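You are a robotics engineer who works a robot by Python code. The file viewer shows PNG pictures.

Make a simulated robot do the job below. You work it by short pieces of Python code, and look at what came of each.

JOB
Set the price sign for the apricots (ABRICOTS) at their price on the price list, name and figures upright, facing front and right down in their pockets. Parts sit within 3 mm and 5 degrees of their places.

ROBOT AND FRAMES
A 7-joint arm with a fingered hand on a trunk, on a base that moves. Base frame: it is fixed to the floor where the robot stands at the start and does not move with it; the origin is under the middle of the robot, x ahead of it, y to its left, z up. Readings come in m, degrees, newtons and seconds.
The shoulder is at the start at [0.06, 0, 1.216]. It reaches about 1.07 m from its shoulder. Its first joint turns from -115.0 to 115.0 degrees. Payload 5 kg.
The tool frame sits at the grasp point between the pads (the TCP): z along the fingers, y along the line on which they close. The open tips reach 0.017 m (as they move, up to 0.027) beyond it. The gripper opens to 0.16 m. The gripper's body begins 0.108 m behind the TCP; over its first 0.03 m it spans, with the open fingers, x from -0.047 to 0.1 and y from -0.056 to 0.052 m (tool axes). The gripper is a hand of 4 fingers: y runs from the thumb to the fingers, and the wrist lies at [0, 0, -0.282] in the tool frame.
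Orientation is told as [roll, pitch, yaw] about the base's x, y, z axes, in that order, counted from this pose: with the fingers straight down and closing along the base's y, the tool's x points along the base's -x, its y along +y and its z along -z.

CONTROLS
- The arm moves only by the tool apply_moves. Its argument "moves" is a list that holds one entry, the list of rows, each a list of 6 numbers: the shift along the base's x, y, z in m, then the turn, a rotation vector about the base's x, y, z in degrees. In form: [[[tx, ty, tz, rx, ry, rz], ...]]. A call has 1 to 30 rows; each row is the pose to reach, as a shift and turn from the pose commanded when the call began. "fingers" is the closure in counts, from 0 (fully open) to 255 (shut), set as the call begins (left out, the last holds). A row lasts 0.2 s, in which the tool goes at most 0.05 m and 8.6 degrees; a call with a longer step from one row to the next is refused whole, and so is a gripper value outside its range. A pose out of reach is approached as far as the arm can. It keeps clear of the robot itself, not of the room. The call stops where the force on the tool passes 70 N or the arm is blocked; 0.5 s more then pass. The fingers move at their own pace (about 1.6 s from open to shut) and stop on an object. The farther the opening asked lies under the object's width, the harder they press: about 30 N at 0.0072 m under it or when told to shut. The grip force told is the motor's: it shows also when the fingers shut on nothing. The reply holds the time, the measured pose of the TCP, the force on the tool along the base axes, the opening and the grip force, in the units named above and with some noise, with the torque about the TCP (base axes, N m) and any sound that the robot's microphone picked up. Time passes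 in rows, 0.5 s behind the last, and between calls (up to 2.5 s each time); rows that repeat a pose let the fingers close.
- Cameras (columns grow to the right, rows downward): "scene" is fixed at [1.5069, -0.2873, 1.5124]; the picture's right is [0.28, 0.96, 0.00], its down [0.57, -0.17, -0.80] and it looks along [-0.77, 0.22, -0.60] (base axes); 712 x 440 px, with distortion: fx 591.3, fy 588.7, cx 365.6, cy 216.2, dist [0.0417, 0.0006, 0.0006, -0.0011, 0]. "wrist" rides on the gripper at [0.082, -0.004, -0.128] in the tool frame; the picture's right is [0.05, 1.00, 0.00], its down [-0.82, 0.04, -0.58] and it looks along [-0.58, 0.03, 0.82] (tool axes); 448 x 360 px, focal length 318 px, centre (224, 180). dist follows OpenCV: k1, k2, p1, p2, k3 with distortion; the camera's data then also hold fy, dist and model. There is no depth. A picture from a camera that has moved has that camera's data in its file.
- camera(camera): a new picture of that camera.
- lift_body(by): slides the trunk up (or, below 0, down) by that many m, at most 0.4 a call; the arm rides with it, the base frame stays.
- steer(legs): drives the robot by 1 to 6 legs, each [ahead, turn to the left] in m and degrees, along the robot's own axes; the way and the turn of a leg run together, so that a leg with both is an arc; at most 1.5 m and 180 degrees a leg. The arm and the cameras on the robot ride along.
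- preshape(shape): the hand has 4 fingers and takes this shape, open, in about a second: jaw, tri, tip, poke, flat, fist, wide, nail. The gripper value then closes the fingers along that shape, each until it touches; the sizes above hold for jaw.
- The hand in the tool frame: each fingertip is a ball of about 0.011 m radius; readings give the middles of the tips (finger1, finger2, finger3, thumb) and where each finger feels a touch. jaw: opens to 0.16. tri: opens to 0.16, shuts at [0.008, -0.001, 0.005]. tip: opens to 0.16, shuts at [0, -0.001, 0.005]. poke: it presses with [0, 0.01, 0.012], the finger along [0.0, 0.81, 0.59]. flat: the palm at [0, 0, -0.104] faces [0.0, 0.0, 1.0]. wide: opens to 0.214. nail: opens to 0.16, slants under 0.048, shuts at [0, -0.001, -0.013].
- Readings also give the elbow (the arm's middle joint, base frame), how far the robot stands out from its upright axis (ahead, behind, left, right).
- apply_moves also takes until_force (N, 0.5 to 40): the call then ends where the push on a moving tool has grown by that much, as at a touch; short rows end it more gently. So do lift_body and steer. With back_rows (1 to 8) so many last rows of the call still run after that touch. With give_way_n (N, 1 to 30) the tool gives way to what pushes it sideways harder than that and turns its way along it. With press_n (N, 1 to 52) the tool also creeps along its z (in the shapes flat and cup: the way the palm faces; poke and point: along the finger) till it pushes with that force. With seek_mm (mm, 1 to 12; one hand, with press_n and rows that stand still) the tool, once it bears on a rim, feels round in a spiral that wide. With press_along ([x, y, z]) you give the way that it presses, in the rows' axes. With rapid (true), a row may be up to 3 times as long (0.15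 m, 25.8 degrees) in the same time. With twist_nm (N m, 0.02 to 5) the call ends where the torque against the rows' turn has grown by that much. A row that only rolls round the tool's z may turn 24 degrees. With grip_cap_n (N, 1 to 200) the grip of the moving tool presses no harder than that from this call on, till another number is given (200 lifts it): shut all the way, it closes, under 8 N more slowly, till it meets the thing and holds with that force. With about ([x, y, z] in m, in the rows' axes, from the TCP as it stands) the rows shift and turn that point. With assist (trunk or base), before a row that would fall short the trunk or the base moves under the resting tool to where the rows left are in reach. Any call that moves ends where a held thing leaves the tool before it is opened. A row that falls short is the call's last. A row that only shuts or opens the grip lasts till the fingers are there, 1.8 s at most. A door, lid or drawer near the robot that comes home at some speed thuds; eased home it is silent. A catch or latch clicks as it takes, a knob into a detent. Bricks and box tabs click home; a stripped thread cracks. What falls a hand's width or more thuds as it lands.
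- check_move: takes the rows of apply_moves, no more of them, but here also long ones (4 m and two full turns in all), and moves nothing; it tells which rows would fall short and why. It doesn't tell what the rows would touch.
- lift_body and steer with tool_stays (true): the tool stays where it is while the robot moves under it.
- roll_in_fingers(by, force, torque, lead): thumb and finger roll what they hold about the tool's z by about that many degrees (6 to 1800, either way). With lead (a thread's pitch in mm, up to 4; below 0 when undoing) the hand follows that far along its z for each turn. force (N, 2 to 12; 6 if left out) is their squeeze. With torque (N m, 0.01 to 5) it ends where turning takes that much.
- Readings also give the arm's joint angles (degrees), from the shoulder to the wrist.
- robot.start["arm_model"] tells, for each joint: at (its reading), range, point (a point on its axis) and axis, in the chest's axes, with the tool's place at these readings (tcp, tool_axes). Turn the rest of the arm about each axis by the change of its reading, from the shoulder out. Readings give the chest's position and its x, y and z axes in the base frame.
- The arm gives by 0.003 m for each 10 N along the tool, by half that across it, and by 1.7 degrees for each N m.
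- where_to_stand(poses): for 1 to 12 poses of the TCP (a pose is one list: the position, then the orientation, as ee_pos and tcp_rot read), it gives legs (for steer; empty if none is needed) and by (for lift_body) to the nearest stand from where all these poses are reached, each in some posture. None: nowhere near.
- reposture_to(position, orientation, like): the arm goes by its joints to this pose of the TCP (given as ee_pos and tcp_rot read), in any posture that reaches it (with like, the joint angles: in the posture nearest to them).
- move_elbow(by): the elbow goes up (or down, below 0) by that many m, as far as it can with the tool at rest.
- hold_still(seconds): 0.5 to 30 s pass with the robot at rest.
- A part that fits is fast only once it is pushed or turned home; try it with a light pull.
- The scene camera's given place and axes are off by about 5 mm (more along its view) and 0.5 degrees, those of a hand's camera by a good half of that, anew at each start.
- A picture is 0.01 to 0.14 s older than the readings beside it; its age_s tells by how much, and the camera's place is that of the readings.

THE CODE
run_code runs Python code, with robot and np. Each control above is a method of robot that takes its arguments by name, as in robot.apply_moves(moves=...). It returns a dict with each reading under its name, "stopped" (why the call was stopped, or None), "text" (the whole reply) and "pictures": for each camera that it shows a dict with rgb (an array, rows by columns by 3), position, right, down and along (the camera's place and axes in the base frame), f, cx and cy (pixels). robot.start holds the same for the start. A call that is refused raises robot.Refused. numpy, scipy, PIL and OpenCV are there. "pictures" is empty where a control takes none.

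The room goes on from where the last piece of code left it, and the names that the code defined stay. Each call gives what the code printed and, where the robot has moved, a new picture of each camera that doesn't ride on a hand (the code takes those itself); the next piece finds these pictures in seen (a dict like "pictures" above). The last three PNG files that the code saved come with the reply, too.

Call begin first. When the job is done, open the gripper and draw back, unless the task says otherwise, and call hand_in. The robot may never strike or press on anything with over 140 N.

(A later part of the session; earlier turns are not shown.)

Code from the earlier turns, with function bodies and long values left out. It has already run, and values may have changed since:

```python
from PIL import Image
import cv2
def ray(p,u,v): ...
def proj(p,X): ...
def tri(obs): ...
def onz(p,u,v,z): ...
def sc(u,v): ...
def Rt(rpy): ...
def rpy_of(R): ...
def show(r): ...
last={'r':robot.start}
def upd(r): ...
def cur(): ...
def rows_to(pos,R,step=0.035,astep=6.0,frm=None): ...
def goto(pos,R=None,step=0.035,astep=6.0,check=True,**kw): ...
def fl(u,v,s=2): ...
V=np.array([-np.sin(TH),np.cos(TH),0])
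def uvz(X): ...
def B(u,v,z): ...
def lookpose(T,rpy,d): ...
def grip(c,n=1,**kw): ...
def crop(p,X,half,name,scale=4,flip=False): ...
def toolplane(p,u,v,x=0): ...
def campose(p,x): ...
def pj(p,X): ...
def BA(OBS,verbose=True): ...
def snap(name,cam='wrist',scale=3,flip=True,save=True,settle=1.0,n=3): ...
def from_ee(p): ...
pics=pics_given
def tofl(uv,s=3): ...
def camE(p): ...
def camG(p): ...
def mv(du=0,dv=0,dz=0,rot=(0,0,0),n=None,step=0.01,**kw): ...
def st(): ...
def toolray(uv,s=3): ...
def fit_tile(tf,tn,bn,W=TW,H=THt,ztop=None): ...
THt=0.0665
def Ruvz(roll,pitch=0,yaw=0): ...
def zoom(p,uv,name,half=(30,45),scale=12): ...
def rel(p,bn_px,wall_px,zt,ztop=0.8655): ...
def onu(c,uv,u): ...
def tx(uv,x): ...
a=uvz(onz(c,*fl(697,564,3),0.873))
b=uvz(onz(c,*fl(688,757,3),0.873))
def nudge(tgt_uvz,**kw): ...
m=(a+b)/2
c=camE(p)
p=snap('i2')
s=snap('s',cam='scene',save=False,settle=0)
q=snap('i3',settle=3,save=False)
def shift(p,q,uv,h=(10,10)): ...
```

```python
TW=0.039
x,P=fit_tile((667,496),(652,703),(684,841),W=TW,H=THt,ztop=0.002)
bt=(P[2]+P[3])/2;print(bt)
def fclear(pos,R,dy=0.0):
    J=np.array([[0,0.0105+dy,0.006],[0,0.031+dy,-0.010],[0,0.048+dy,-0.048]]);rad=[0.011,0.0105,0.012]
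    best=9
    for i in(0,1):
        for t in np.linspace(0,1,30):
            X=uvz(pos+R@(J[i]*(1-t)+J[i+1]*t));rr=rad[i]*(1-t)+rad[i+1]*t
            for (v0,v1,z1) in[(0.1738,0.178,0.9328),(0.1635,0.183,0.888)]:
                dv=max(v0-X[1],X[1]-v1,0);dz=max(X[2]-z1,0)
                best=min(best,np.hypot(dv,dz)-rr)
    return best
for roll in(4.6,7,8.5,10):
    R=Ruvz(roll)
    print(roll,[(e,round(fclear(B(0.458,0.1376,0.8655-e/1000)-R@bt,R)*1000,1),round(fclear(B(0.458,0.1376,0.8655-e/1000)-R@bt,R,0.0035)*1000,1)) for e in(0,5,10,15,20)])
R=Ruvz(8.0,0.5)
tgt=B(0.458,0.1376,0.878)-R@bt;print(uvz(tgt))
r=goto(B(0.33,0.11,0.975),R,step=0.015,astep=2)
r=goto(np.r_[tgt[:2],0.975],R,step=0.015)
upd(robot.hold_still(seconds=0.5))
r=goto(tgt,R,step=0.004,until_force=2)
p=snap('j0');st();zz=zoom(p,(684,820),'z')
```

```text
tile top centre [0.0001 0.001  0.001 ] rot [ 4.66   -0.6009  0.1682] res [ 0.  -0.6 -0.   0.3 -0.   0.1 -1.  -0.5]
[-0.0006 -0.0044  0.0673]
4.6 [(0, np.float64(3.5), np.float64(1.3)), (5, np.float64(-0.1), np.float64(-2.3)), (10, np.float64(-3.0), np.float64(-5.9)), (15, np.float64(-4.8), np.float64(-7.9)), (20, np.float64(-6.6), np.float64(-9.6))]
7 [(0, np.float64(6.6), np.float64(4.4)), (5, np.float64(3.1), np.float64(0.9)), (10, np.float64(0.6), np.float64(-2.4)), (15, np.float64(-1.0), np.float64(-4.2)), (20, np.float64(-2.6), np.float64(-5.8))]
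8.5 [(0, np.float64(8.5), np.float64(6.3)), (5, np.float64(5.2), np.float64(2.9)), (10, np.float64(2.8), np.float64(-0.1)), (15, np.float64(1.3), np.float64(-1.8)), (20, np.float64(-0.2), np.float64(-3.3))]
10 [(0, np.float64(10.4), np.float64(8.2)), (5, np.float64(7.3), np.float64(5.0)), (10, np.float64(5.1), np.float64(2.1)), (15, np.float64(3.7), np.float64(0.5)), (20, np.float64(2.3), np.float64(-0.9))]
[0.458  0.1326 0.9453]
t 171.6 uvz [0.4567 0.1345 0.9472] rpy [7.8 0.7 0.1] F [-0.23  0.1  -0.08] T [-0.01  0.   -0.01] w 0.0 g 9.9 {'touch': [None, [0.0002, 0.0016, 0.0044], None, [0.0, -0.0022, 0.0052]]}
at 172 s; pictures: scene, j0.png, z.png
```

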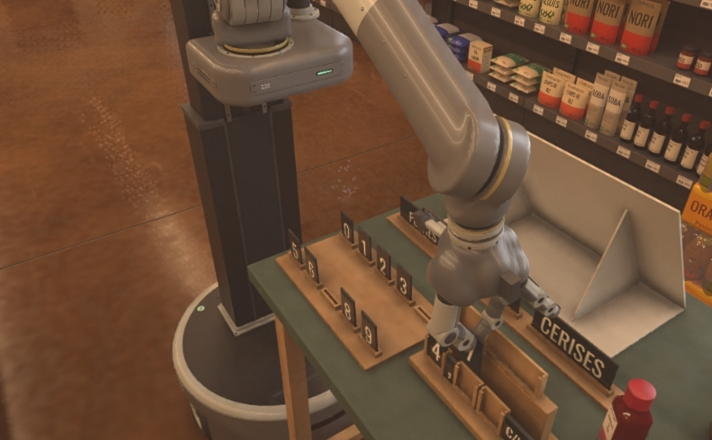

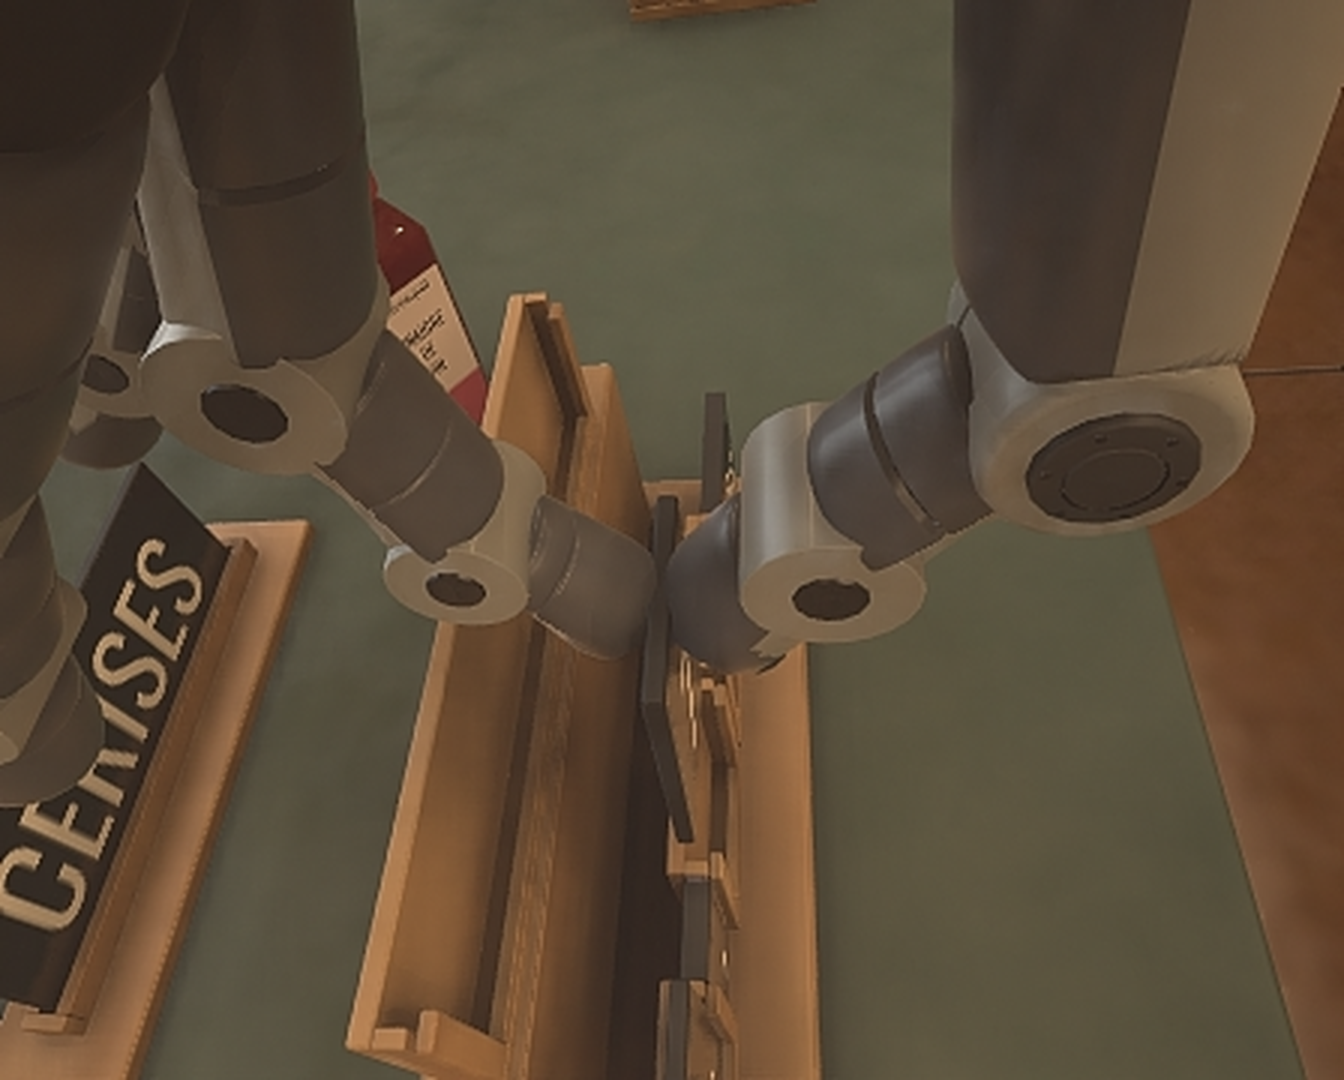

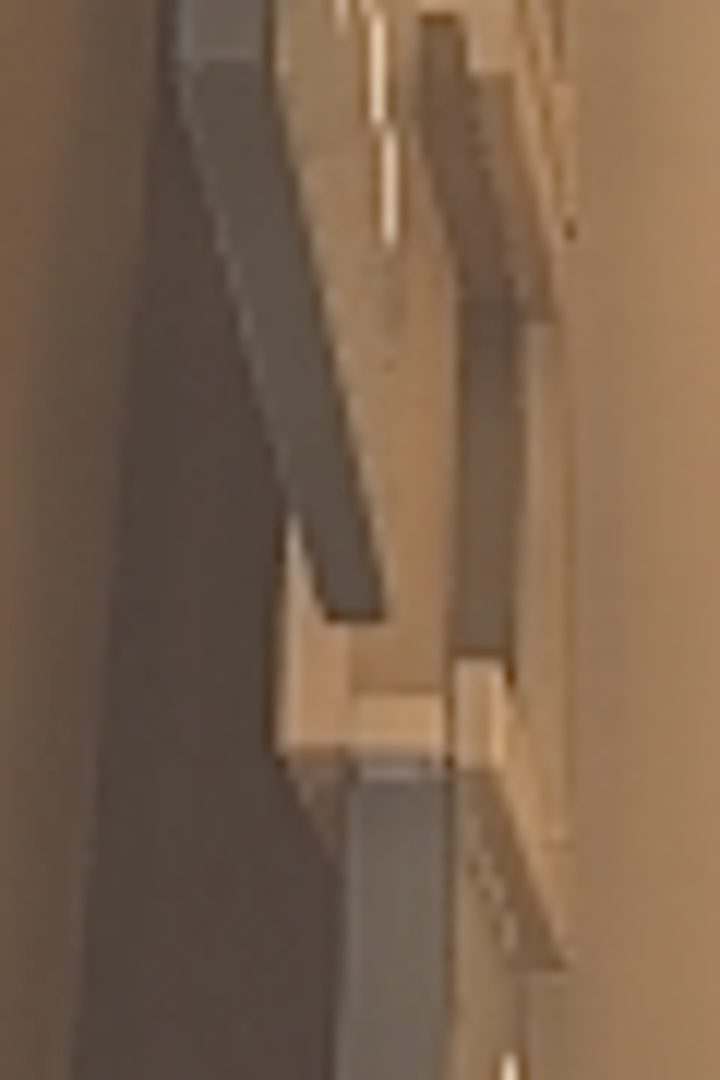

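```python
X,e=tri([(camE(pics['b1']),*fl(322,120,3)),(camE(pics['d1']),*fl(303,137,3)),(camE(pics['d2']),*fl(298,177,3))]);print('bottle cap',uvz(X),e)
Xb,Xw=rel(p,zz(357,620),zz(400,692),P[2][2])
d=Xb-Xw
mv(-(d[0]-0.001),-d[1],-0.004,n=3);mv(0,0,-(d[2]-0.004-0.0045),step=0.001,until_force=1.5)
p=snap('j1',save=False);st();zz=zoom(p,(684,820),'z')
s=snap('s',cam='scene',save=False,settle=0);crop(s,p['ee']-[0,0,0.04],45,'sc',10);
```

```text
bottle cap [0.6225 0.2511 0.9343] [0.0007, 0.0002, 0.0008]
foot corner [0.4369 0.1389 0.8799] wall inner edge centre [0.4374 0.1384 0.8655] diff mm [-0.5  0.5 14.4]
t 175.0 uvz [0.461  0.1321 0.9379] rpy [7.8 0.6 0.1] F [ 0.15 -0.03  0.12] T [0.01 0.01 0.  ] w 0.0 g 9.6 {'touch': [None, [0.0001, 0.0019, 0.0052], None, [0.0, -0.0021, 0.005]]}
at 175 s; pictures: scene, z.png, sc.png
```

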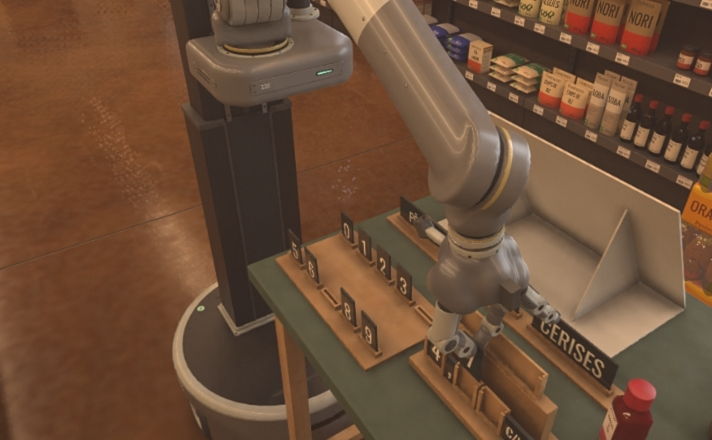

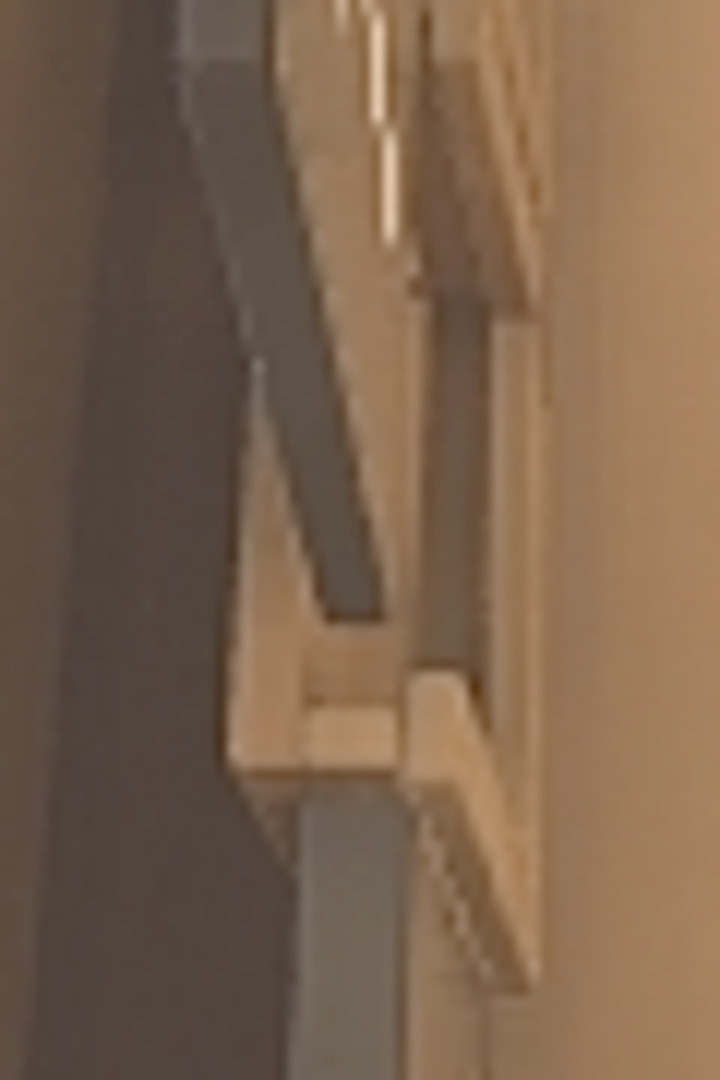

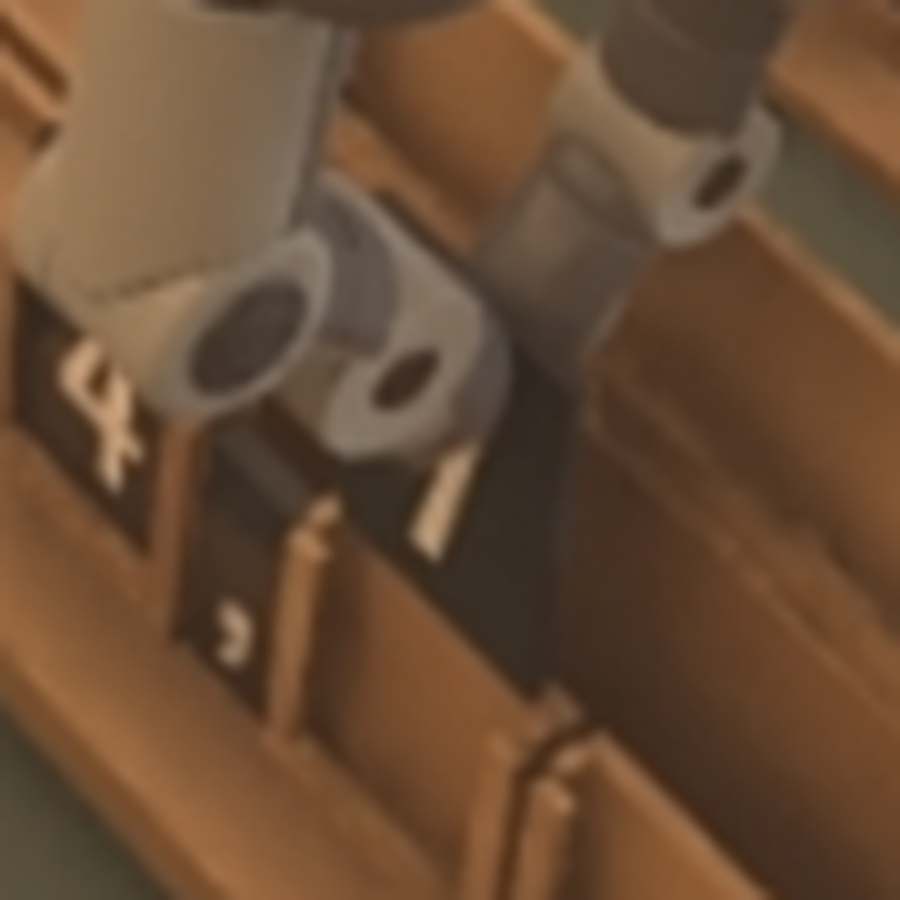

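```python
Xb,Xw=rel(p,zz(357,620),zz(355,706),P[2][2])
d=Xb-Xw
mv(-(d[0]-0.001)*0.8,-d[1]*0.8,-0.002,n=4)
p=snap('j2',save=False);st();zz=zoom(p,(684,820),'z')
```

```text
foot corner [0.4413 0.1365 0.8706] wall inner edge centre [0.4384 0.1371 0.8655] diff mm [ 2.9 -0.6  5.1]
t 177.3 uvz [0.4593 0.1323 0.9339] rpy [7.9 0.7 0.1] F [ 0.1  -0.13 -0.31] T [0.04 0.01 0.04] w 0.0 g 9.8 {'touch': [None, [0.0006, 0.0025, 0.0055], None, [0.0002, -0.0025, 0.0049]]}
at 177 s; pictures: scene, z.png
```

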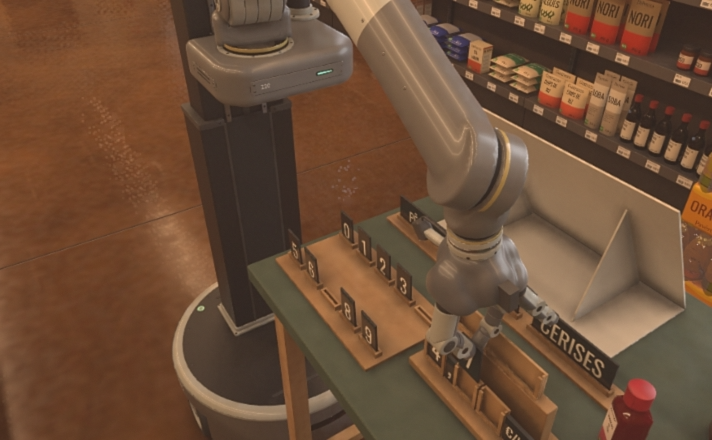

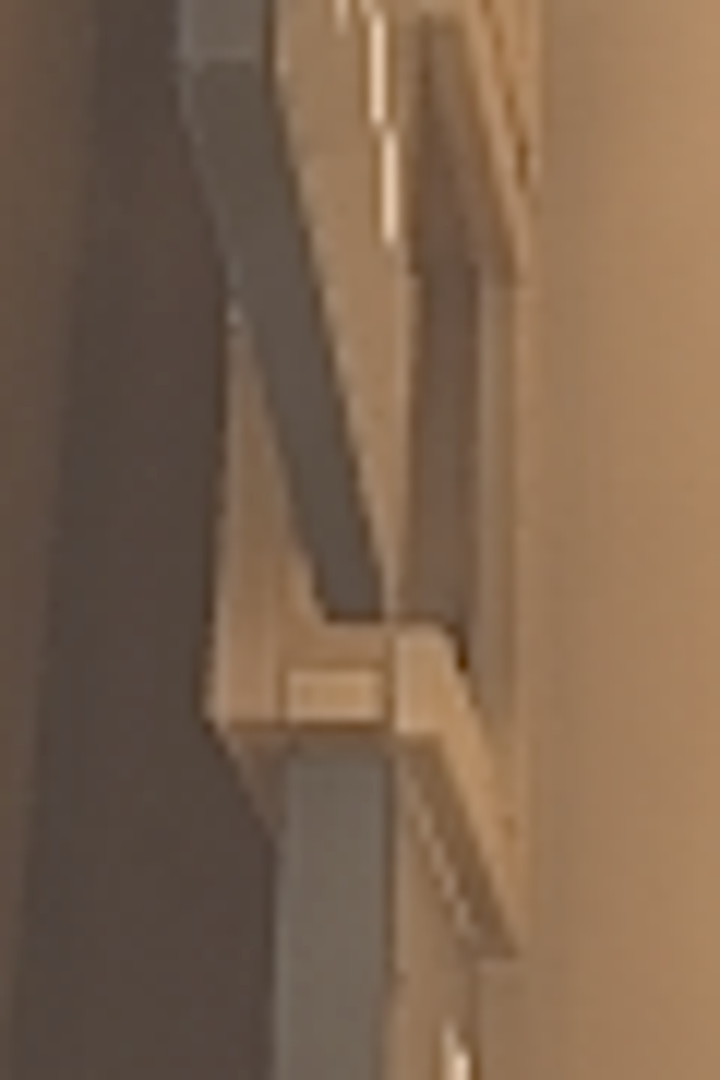

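```python
Xb,Xw=rel(p,zz(355,620),zz(338,666),P[2][2])
d=Xb-Xw
mv(-(d[0]-0.001)*0.8,-d[1]*0.9,0,n=3)
p=snap('j3',save=False);st();zz=zoom(p,(684,820),'z')
```

```text
foot corner [0.4394 0.1369 0.8666] wall inner edge centre [0.4374 0.1379 0.8655] diff mm [ 2.  -0.9  1.1]
t 179.2 uvz [0.4571 0.134  0.9333] rpy [7.9 0.7 0.1] F [ 0.05 -0.09 -0.16] T [0.02 0.01 0.  ] w 0.0 g 10.2 {'touch': [None, [0.0004, 0.0018, 0.0048], None, [0.0, -0.0017, 0.0055]]}
at 179 s; pictures: scene, z.png
```

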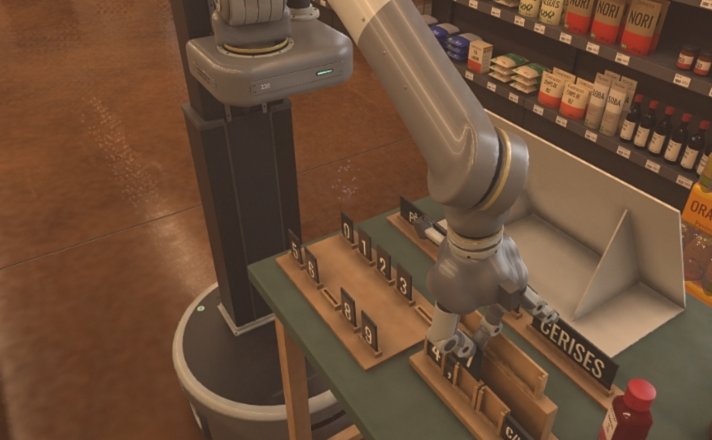

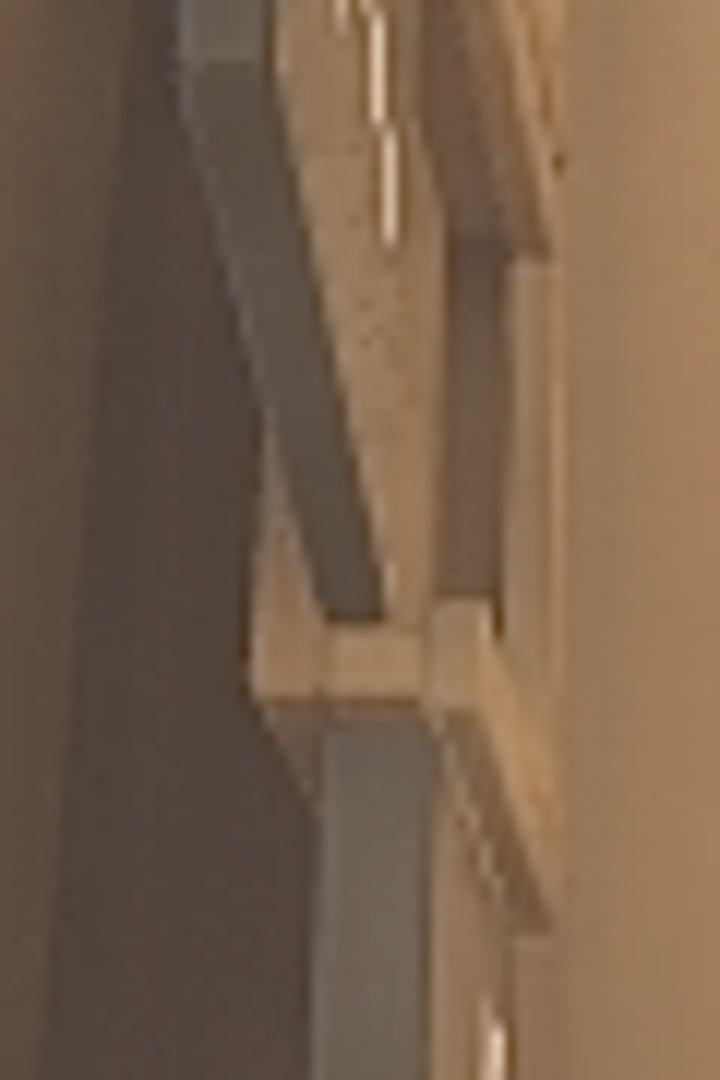

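```python
mv(0.0002,-0.0003,-0.004,step=0.0005,until_force=1.3);st()
p=snap('j4',save=False);st();zz=zoom(p,(684,820),'z')
s=snap('s',cam='scene',save=False,settle=0);crop(s,p['ee']-[0,0,0.04],45,'sc',10);
```

```text
t 181.3 uvz [0.4572 0.1338 0.9293] rpy [7.9 0.6 0.1] F [0.15 0.16 0.  ] T [0.01 0.01 0.02] w 0.0 g 10.7 {'touch': [None, [-0.0002, 0.0015, 0.0051], None, [0.0001, -0.0014, 0.0053]]}
t 182.3 uvz [0.4572 0.1338 0.9295] rpy [7.9 0.6 0.1] F [ 0.29 -0.18 -0.08] T [ 0.   -0.02 -0.01] w 0.0 g 10.3 {'touch': [None, [0.0007, 0.0021, 0.005], None, [0.0002, -0.0021, 0.0051]]}
at 182 s; pictures: scene, z.png, sc.png
```

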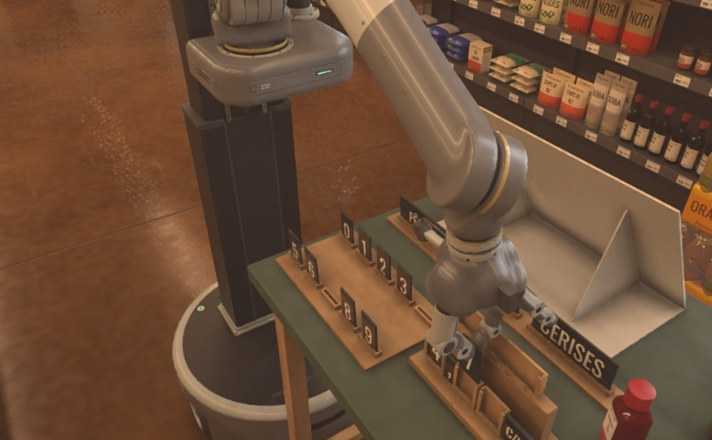

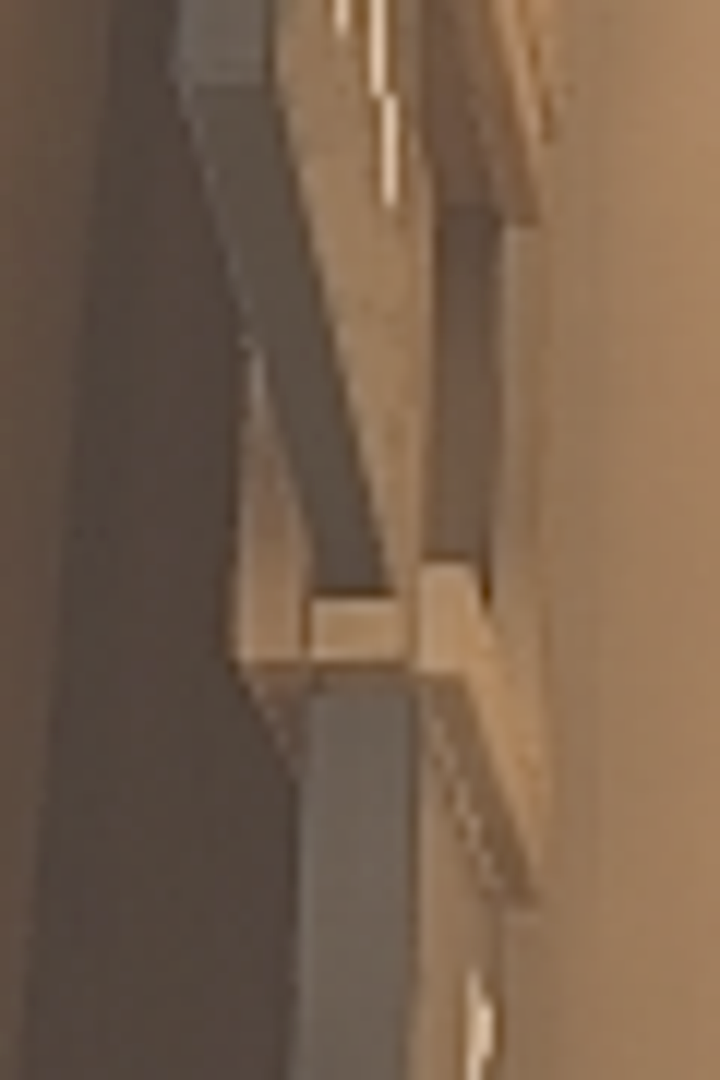

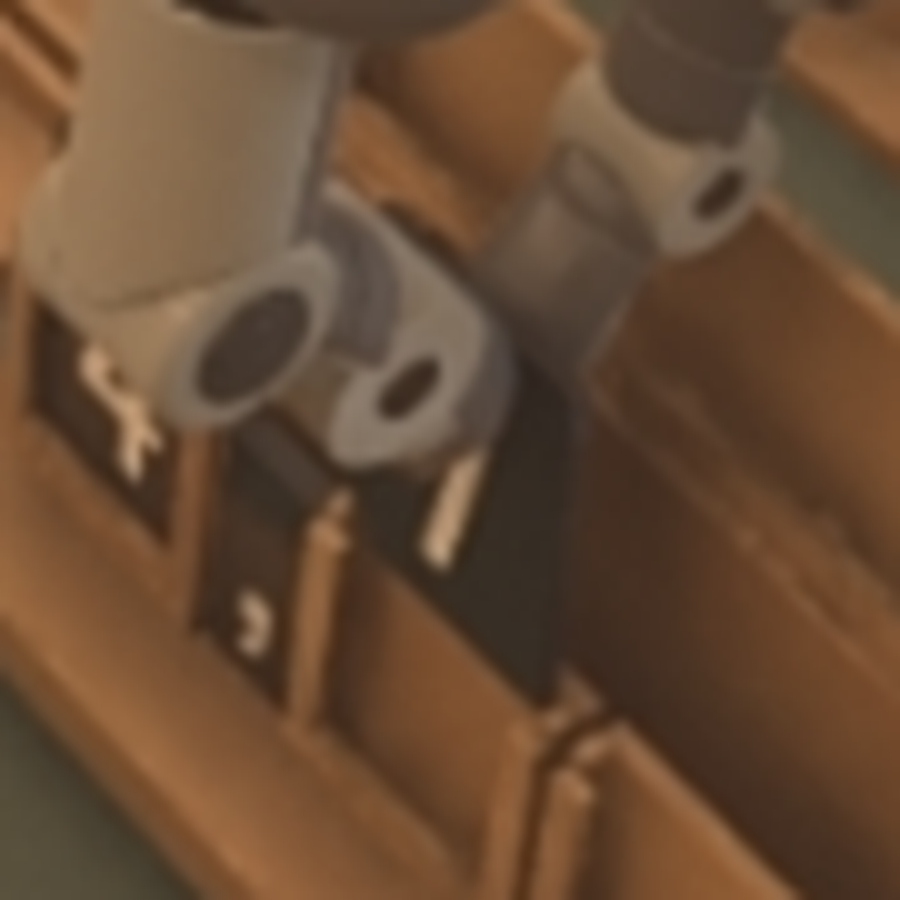

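```python
a=pics['j3'];b=pics['j4']
ims=[]
for q in(a,b):
    zq=zoom(q,(680,680),'t',half=(28,68),scale=8);ims.append(np.asarray(Image.open('t.png')))
Image.fromarray(np.hstack(ims)).save('cmp.png')
for uv in[(667,497),(652,703),(692,738)]:
    try:print(uv,-shift(a,b,uv,(5,7)))
    except Exception as e:print(uv,'fail')
```

```text
(667, 497) [-0.5424 -1.2751]
(652, 703) fail
(692, 738) [ 0.0222 -4.0454]
at 182 s; pictures: t.png, cmp.png
```

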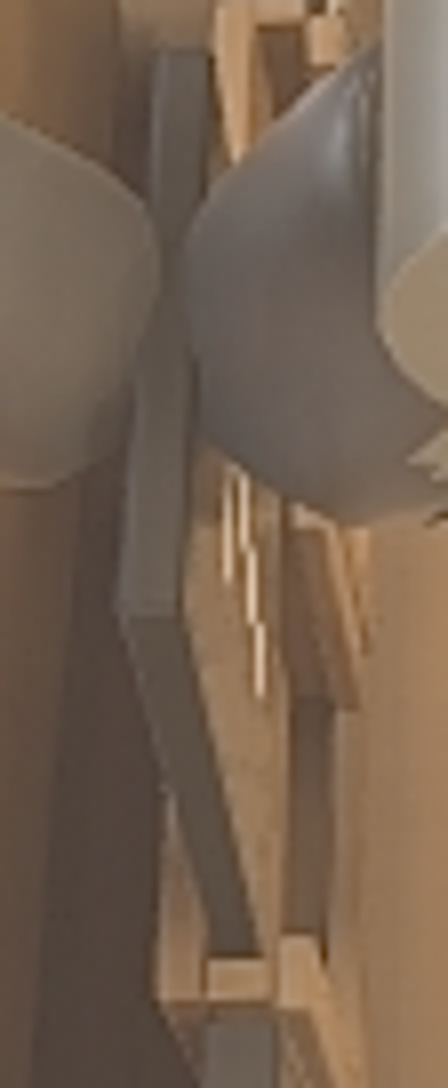

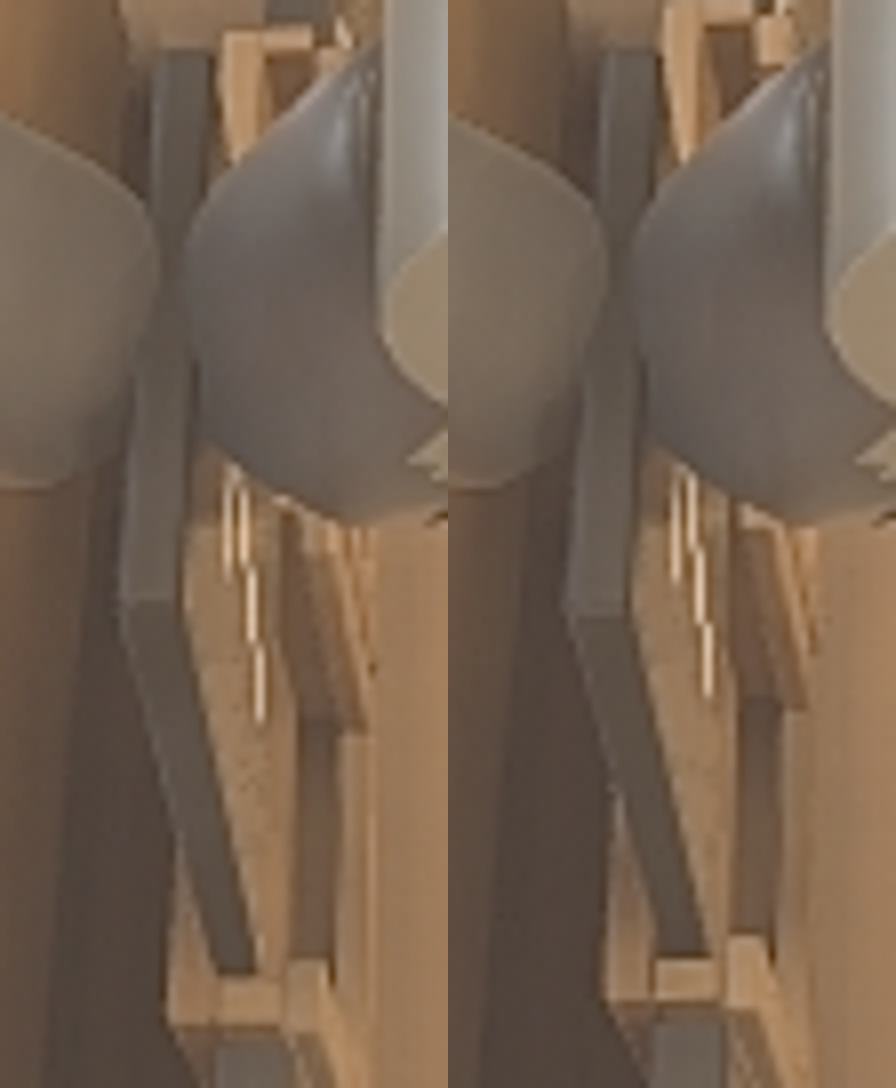

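```python
mv(0.001,-0.0005,-0.005,step=0.0005,until_force=1.3);st()
p=snap('j5',save=False);st();zz=zoom(p,(680,680),'z',half=(28,68),scale=8)
s=snap('s',cam='scene',save=False,settle=0);crop(s,p['ee']-[0,0,0.04],45,'sc',10);
print(fclear(p['ee'],p['R']),fclear(p['ee'],p['R'],0.0035))
```

```text
t 184.7 uvz [0.4569 0.1331 0.9247] rpy [7.9 0.7 0.1] F [ 0.16 -0.15  0.6 ] T [ 0.03  0.   -0.04] w 0.0 g 10.1 {'touch': [None, [-0.0003, 0.0015, 0.0041], None, [-0.0002, -0.0027, 0.006]]}
t 185.7 uvz [0.457  0.1332 0.9248] rpy [7.9 0.6 0.1] F [ 0.09  0.13 -0.46] T [-0.01 -0.03 -0.01] w 0.0 g 10.1 {'touch': [None, [-0.0005, 0.0016, 0.0055], None, [0.0001, -0.0026, 0.0052]]}
0.002365456449986666 -0.00023323059099911343
at 186 s; pictures: scene, z.png, sc.png
```

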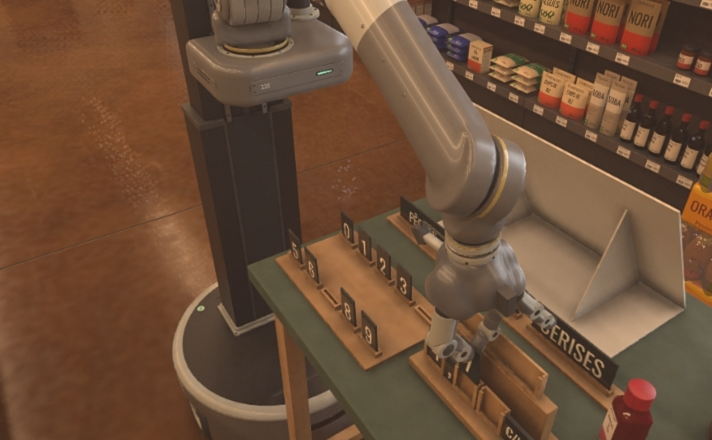

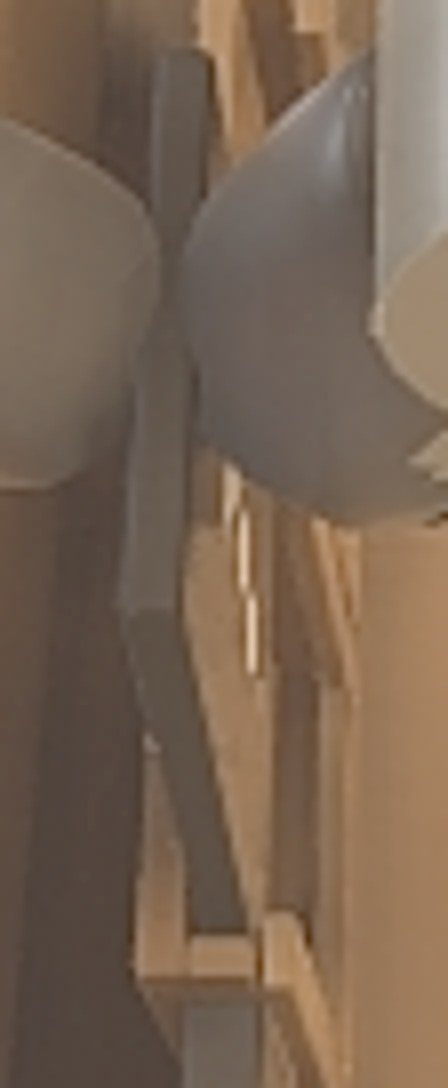

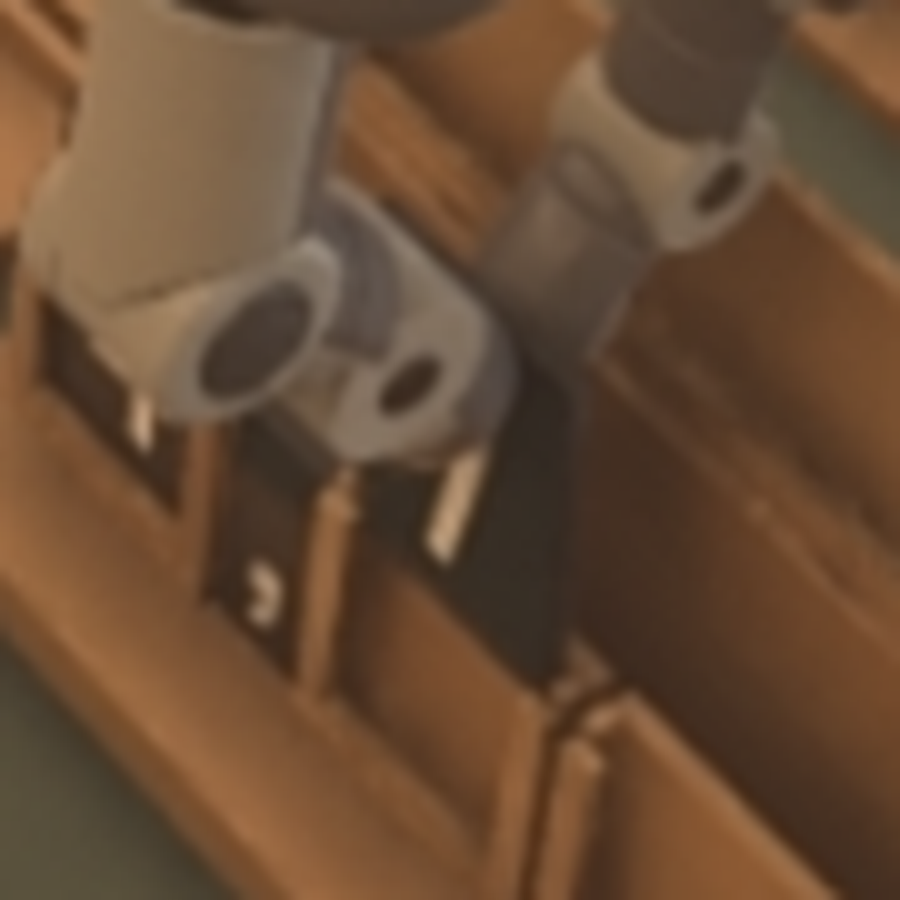

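```python
mv(0.0028,-0.0018,-0.001,rot=(2,0,0),n=8,until_force=1.5);st()
mv(0,0,-0.0045,step=0.0005,until_force=1.3);st()
p=snap('j6',save=False);st();zz=zoom(p,(680,680),'z',half=(28,68),scale=8)
s=snap('s',cam='scene',save=False,settle=0);crop(s,p['ee']-[0,0,0.04],45,'sc',10);
print(fclear(p['ee'],p['R']),fclear(p['ee'],p['R'],0.0035))
```

```text
t 187.5 uvz [0.4601 0.1315 0.925 ] rpy [9.7 0.7 0.2] F [-0.78  0.54 -0.6 ] T [ 0.02  0.01 -0.01] w 0.0 g 10.2 {'touch': [None, [-0.0001, 0.0024, 0.0045], None, [0.0003, -0.0023, 0.0046]]}
t 189.8 uvz [0.4609 0.1322 0.919 ] rpy [9.7 0.7 0.1] F [-0.25 -0.13  0.3 ] T [-0.04  0.01 -0.05] w 0.0 g 10.1 {'touch': [None, [-0.0006, 0.0017, 0.0045], None, [0.0, -0.0015, 0.005]]}
t 190.8 uvz [0.4609 0.1322 0.919 ] rpy [9.7 0.7 0.1] F [-0.52  0.33  0.01] T [-0.    0.03  0.01] w 0.0 g 10.0 {'touch': [None, [0.0001, 0.0018, 0.0052], None, [-0.0002, -0.0011, 0.0053]]}
0.0020472339521044793 -0.00108437786910902
at 191 s; pictures: scene, z.png, sc.png
```

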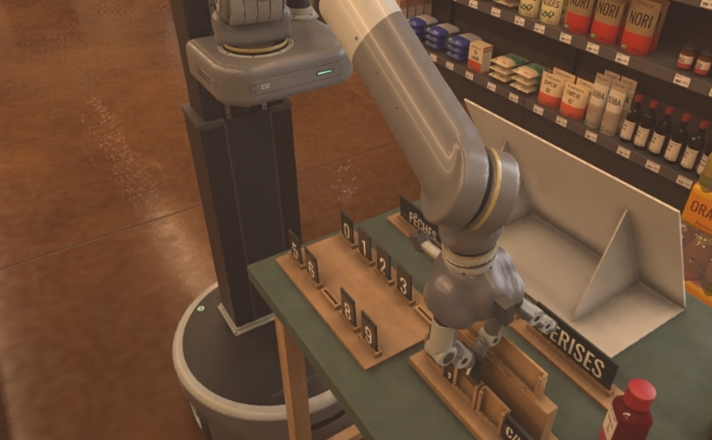

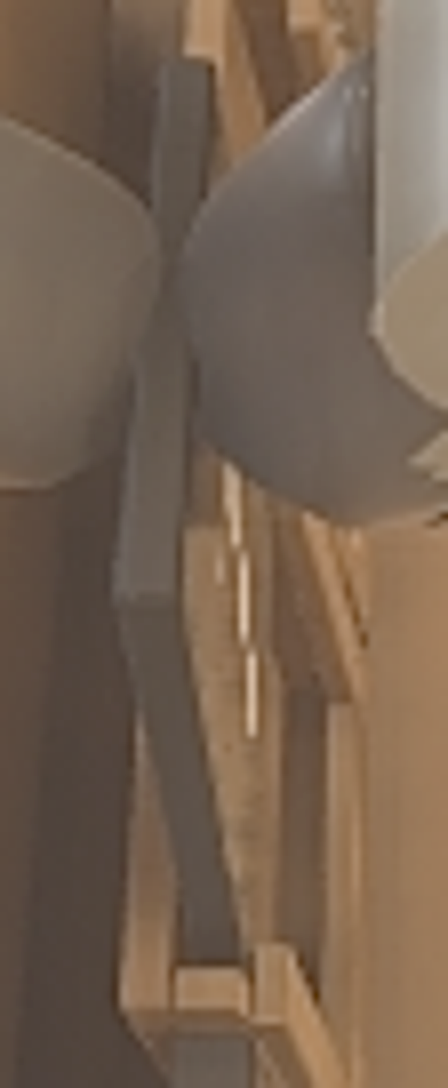

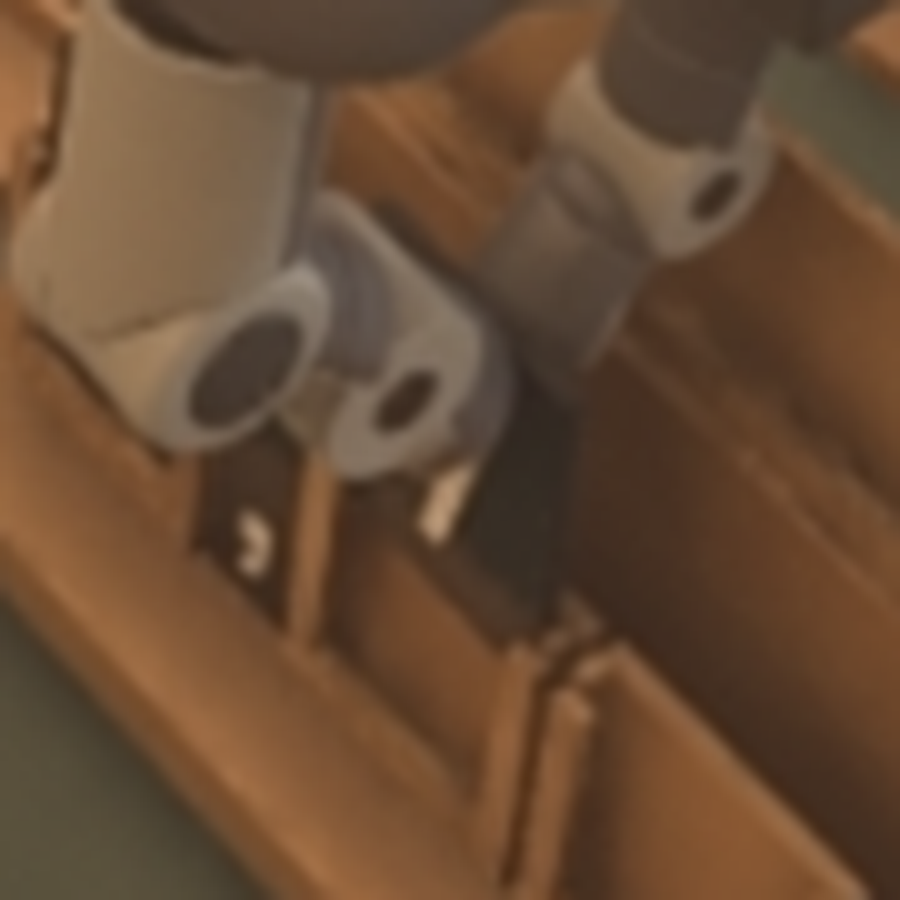

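```python
d=-0.0008*V
r=upd(robot.apply_moves(moves=[[list(map(float,np.r_[d*min(1,(i+1)/3),0,0,0])) for i in range(6)]],fingers=246));st()
p=snap('j7');st()
s=snap('s',cam='scene',save=False,settle=0);crop(s,B(0.45,0.138,0.87),50,'sc',9);
```

```text
t 192.8 uvz [0.4614 0.1309 0.9191] rpy [9.7 0.7 0.1] F [0.4  0.54 0.03] T [ 0.01 -0.04  0.01] w 0.005 g 0.1 {}
t 193.8 uvz [0.4614 0.1309 0.9191] rpy [9.7 0.7 0.1] F [0.03 0.73 0.07] T [0.01 0.01 0.03] w 0.005 g 0.0 {}
at 194 s; pictures: scene, j7.png, sc.png
```

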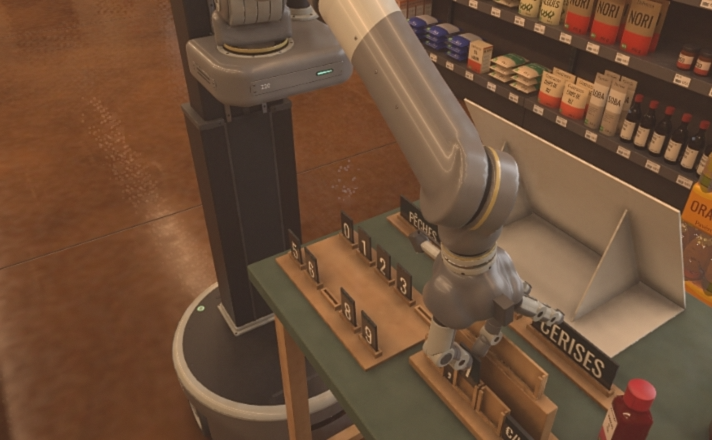

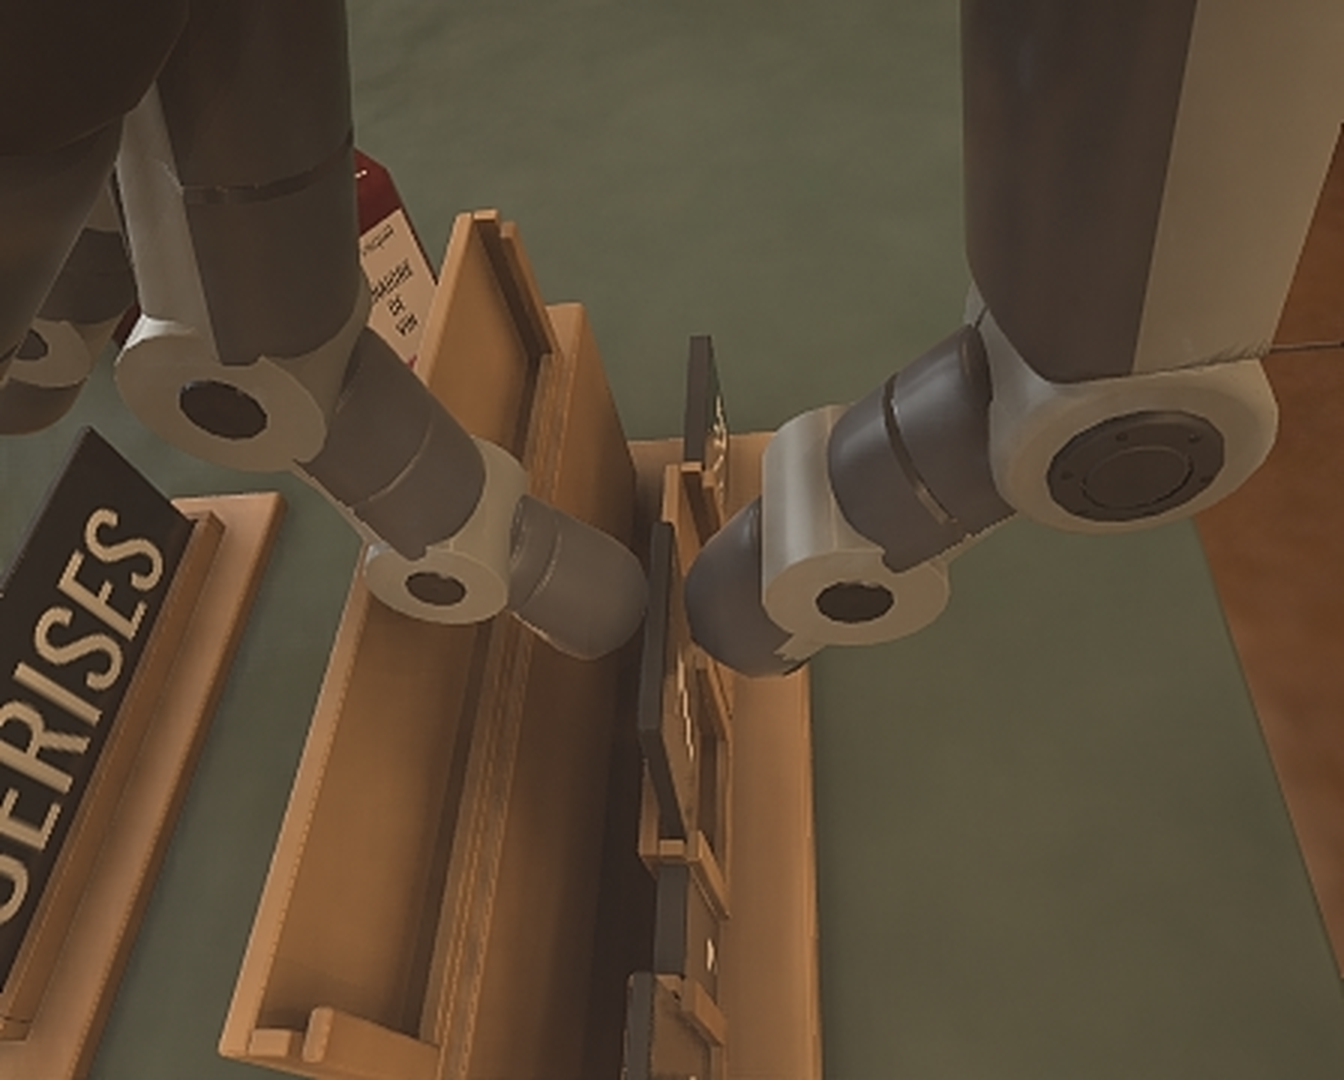

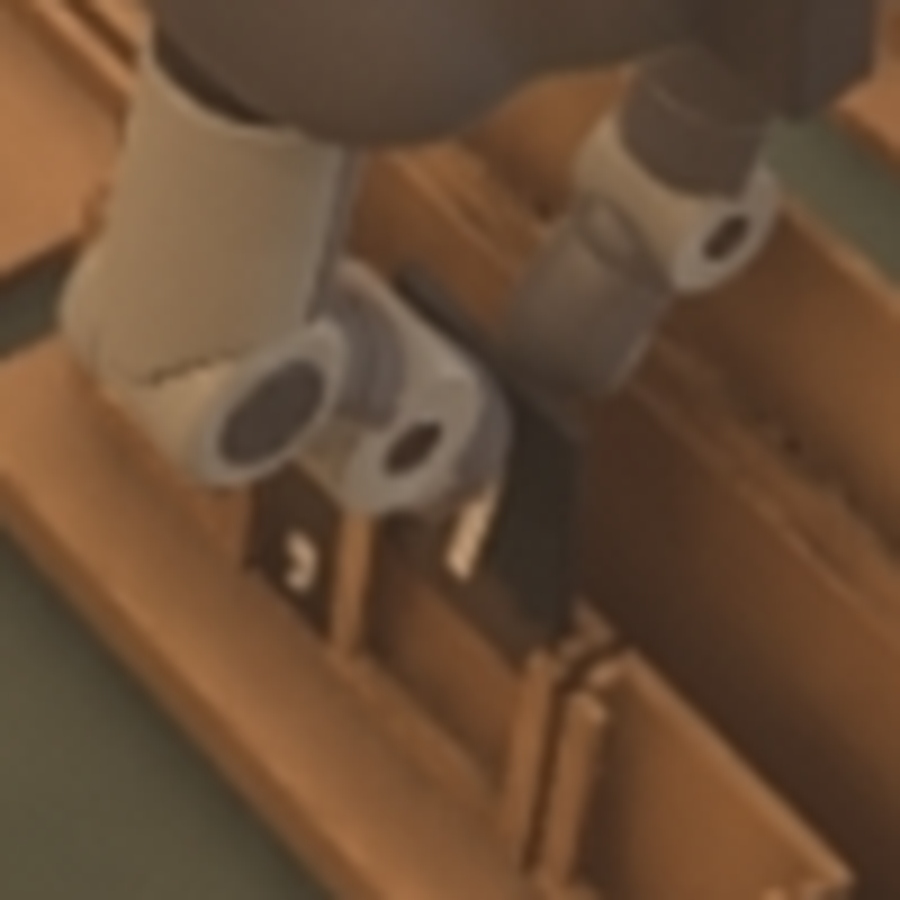

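```python
mv(0,0.001,0.008,step=0.001);st()
mv(0,0,0.02,step=0.004)
p=snap('j8');st()
s=snap('s',cam='scene',save=False,settle=0);crop(s,B(0.45,0.138,0.87),50,'sc',9);
```

```text
t 196.0 uvz [0.4611 0.1326 0.9281] rpy [9.7 0.7 0.1] F [ 0.58 -0.17  0.2 ] T [-0.02 -0.01  0.  ] w 0.0046 g 0.1 {}
t 198.4 uvz [0.4613 0.1322 0.9481] rpy [9.7 0.7 0.1] F [ 0.07 -0.18 -0.05] T [-0.04  0.02 -0.03] w 0.0046 g 0.0 {}
at 198 s; pictures: scene, j8.png, sc.png
```

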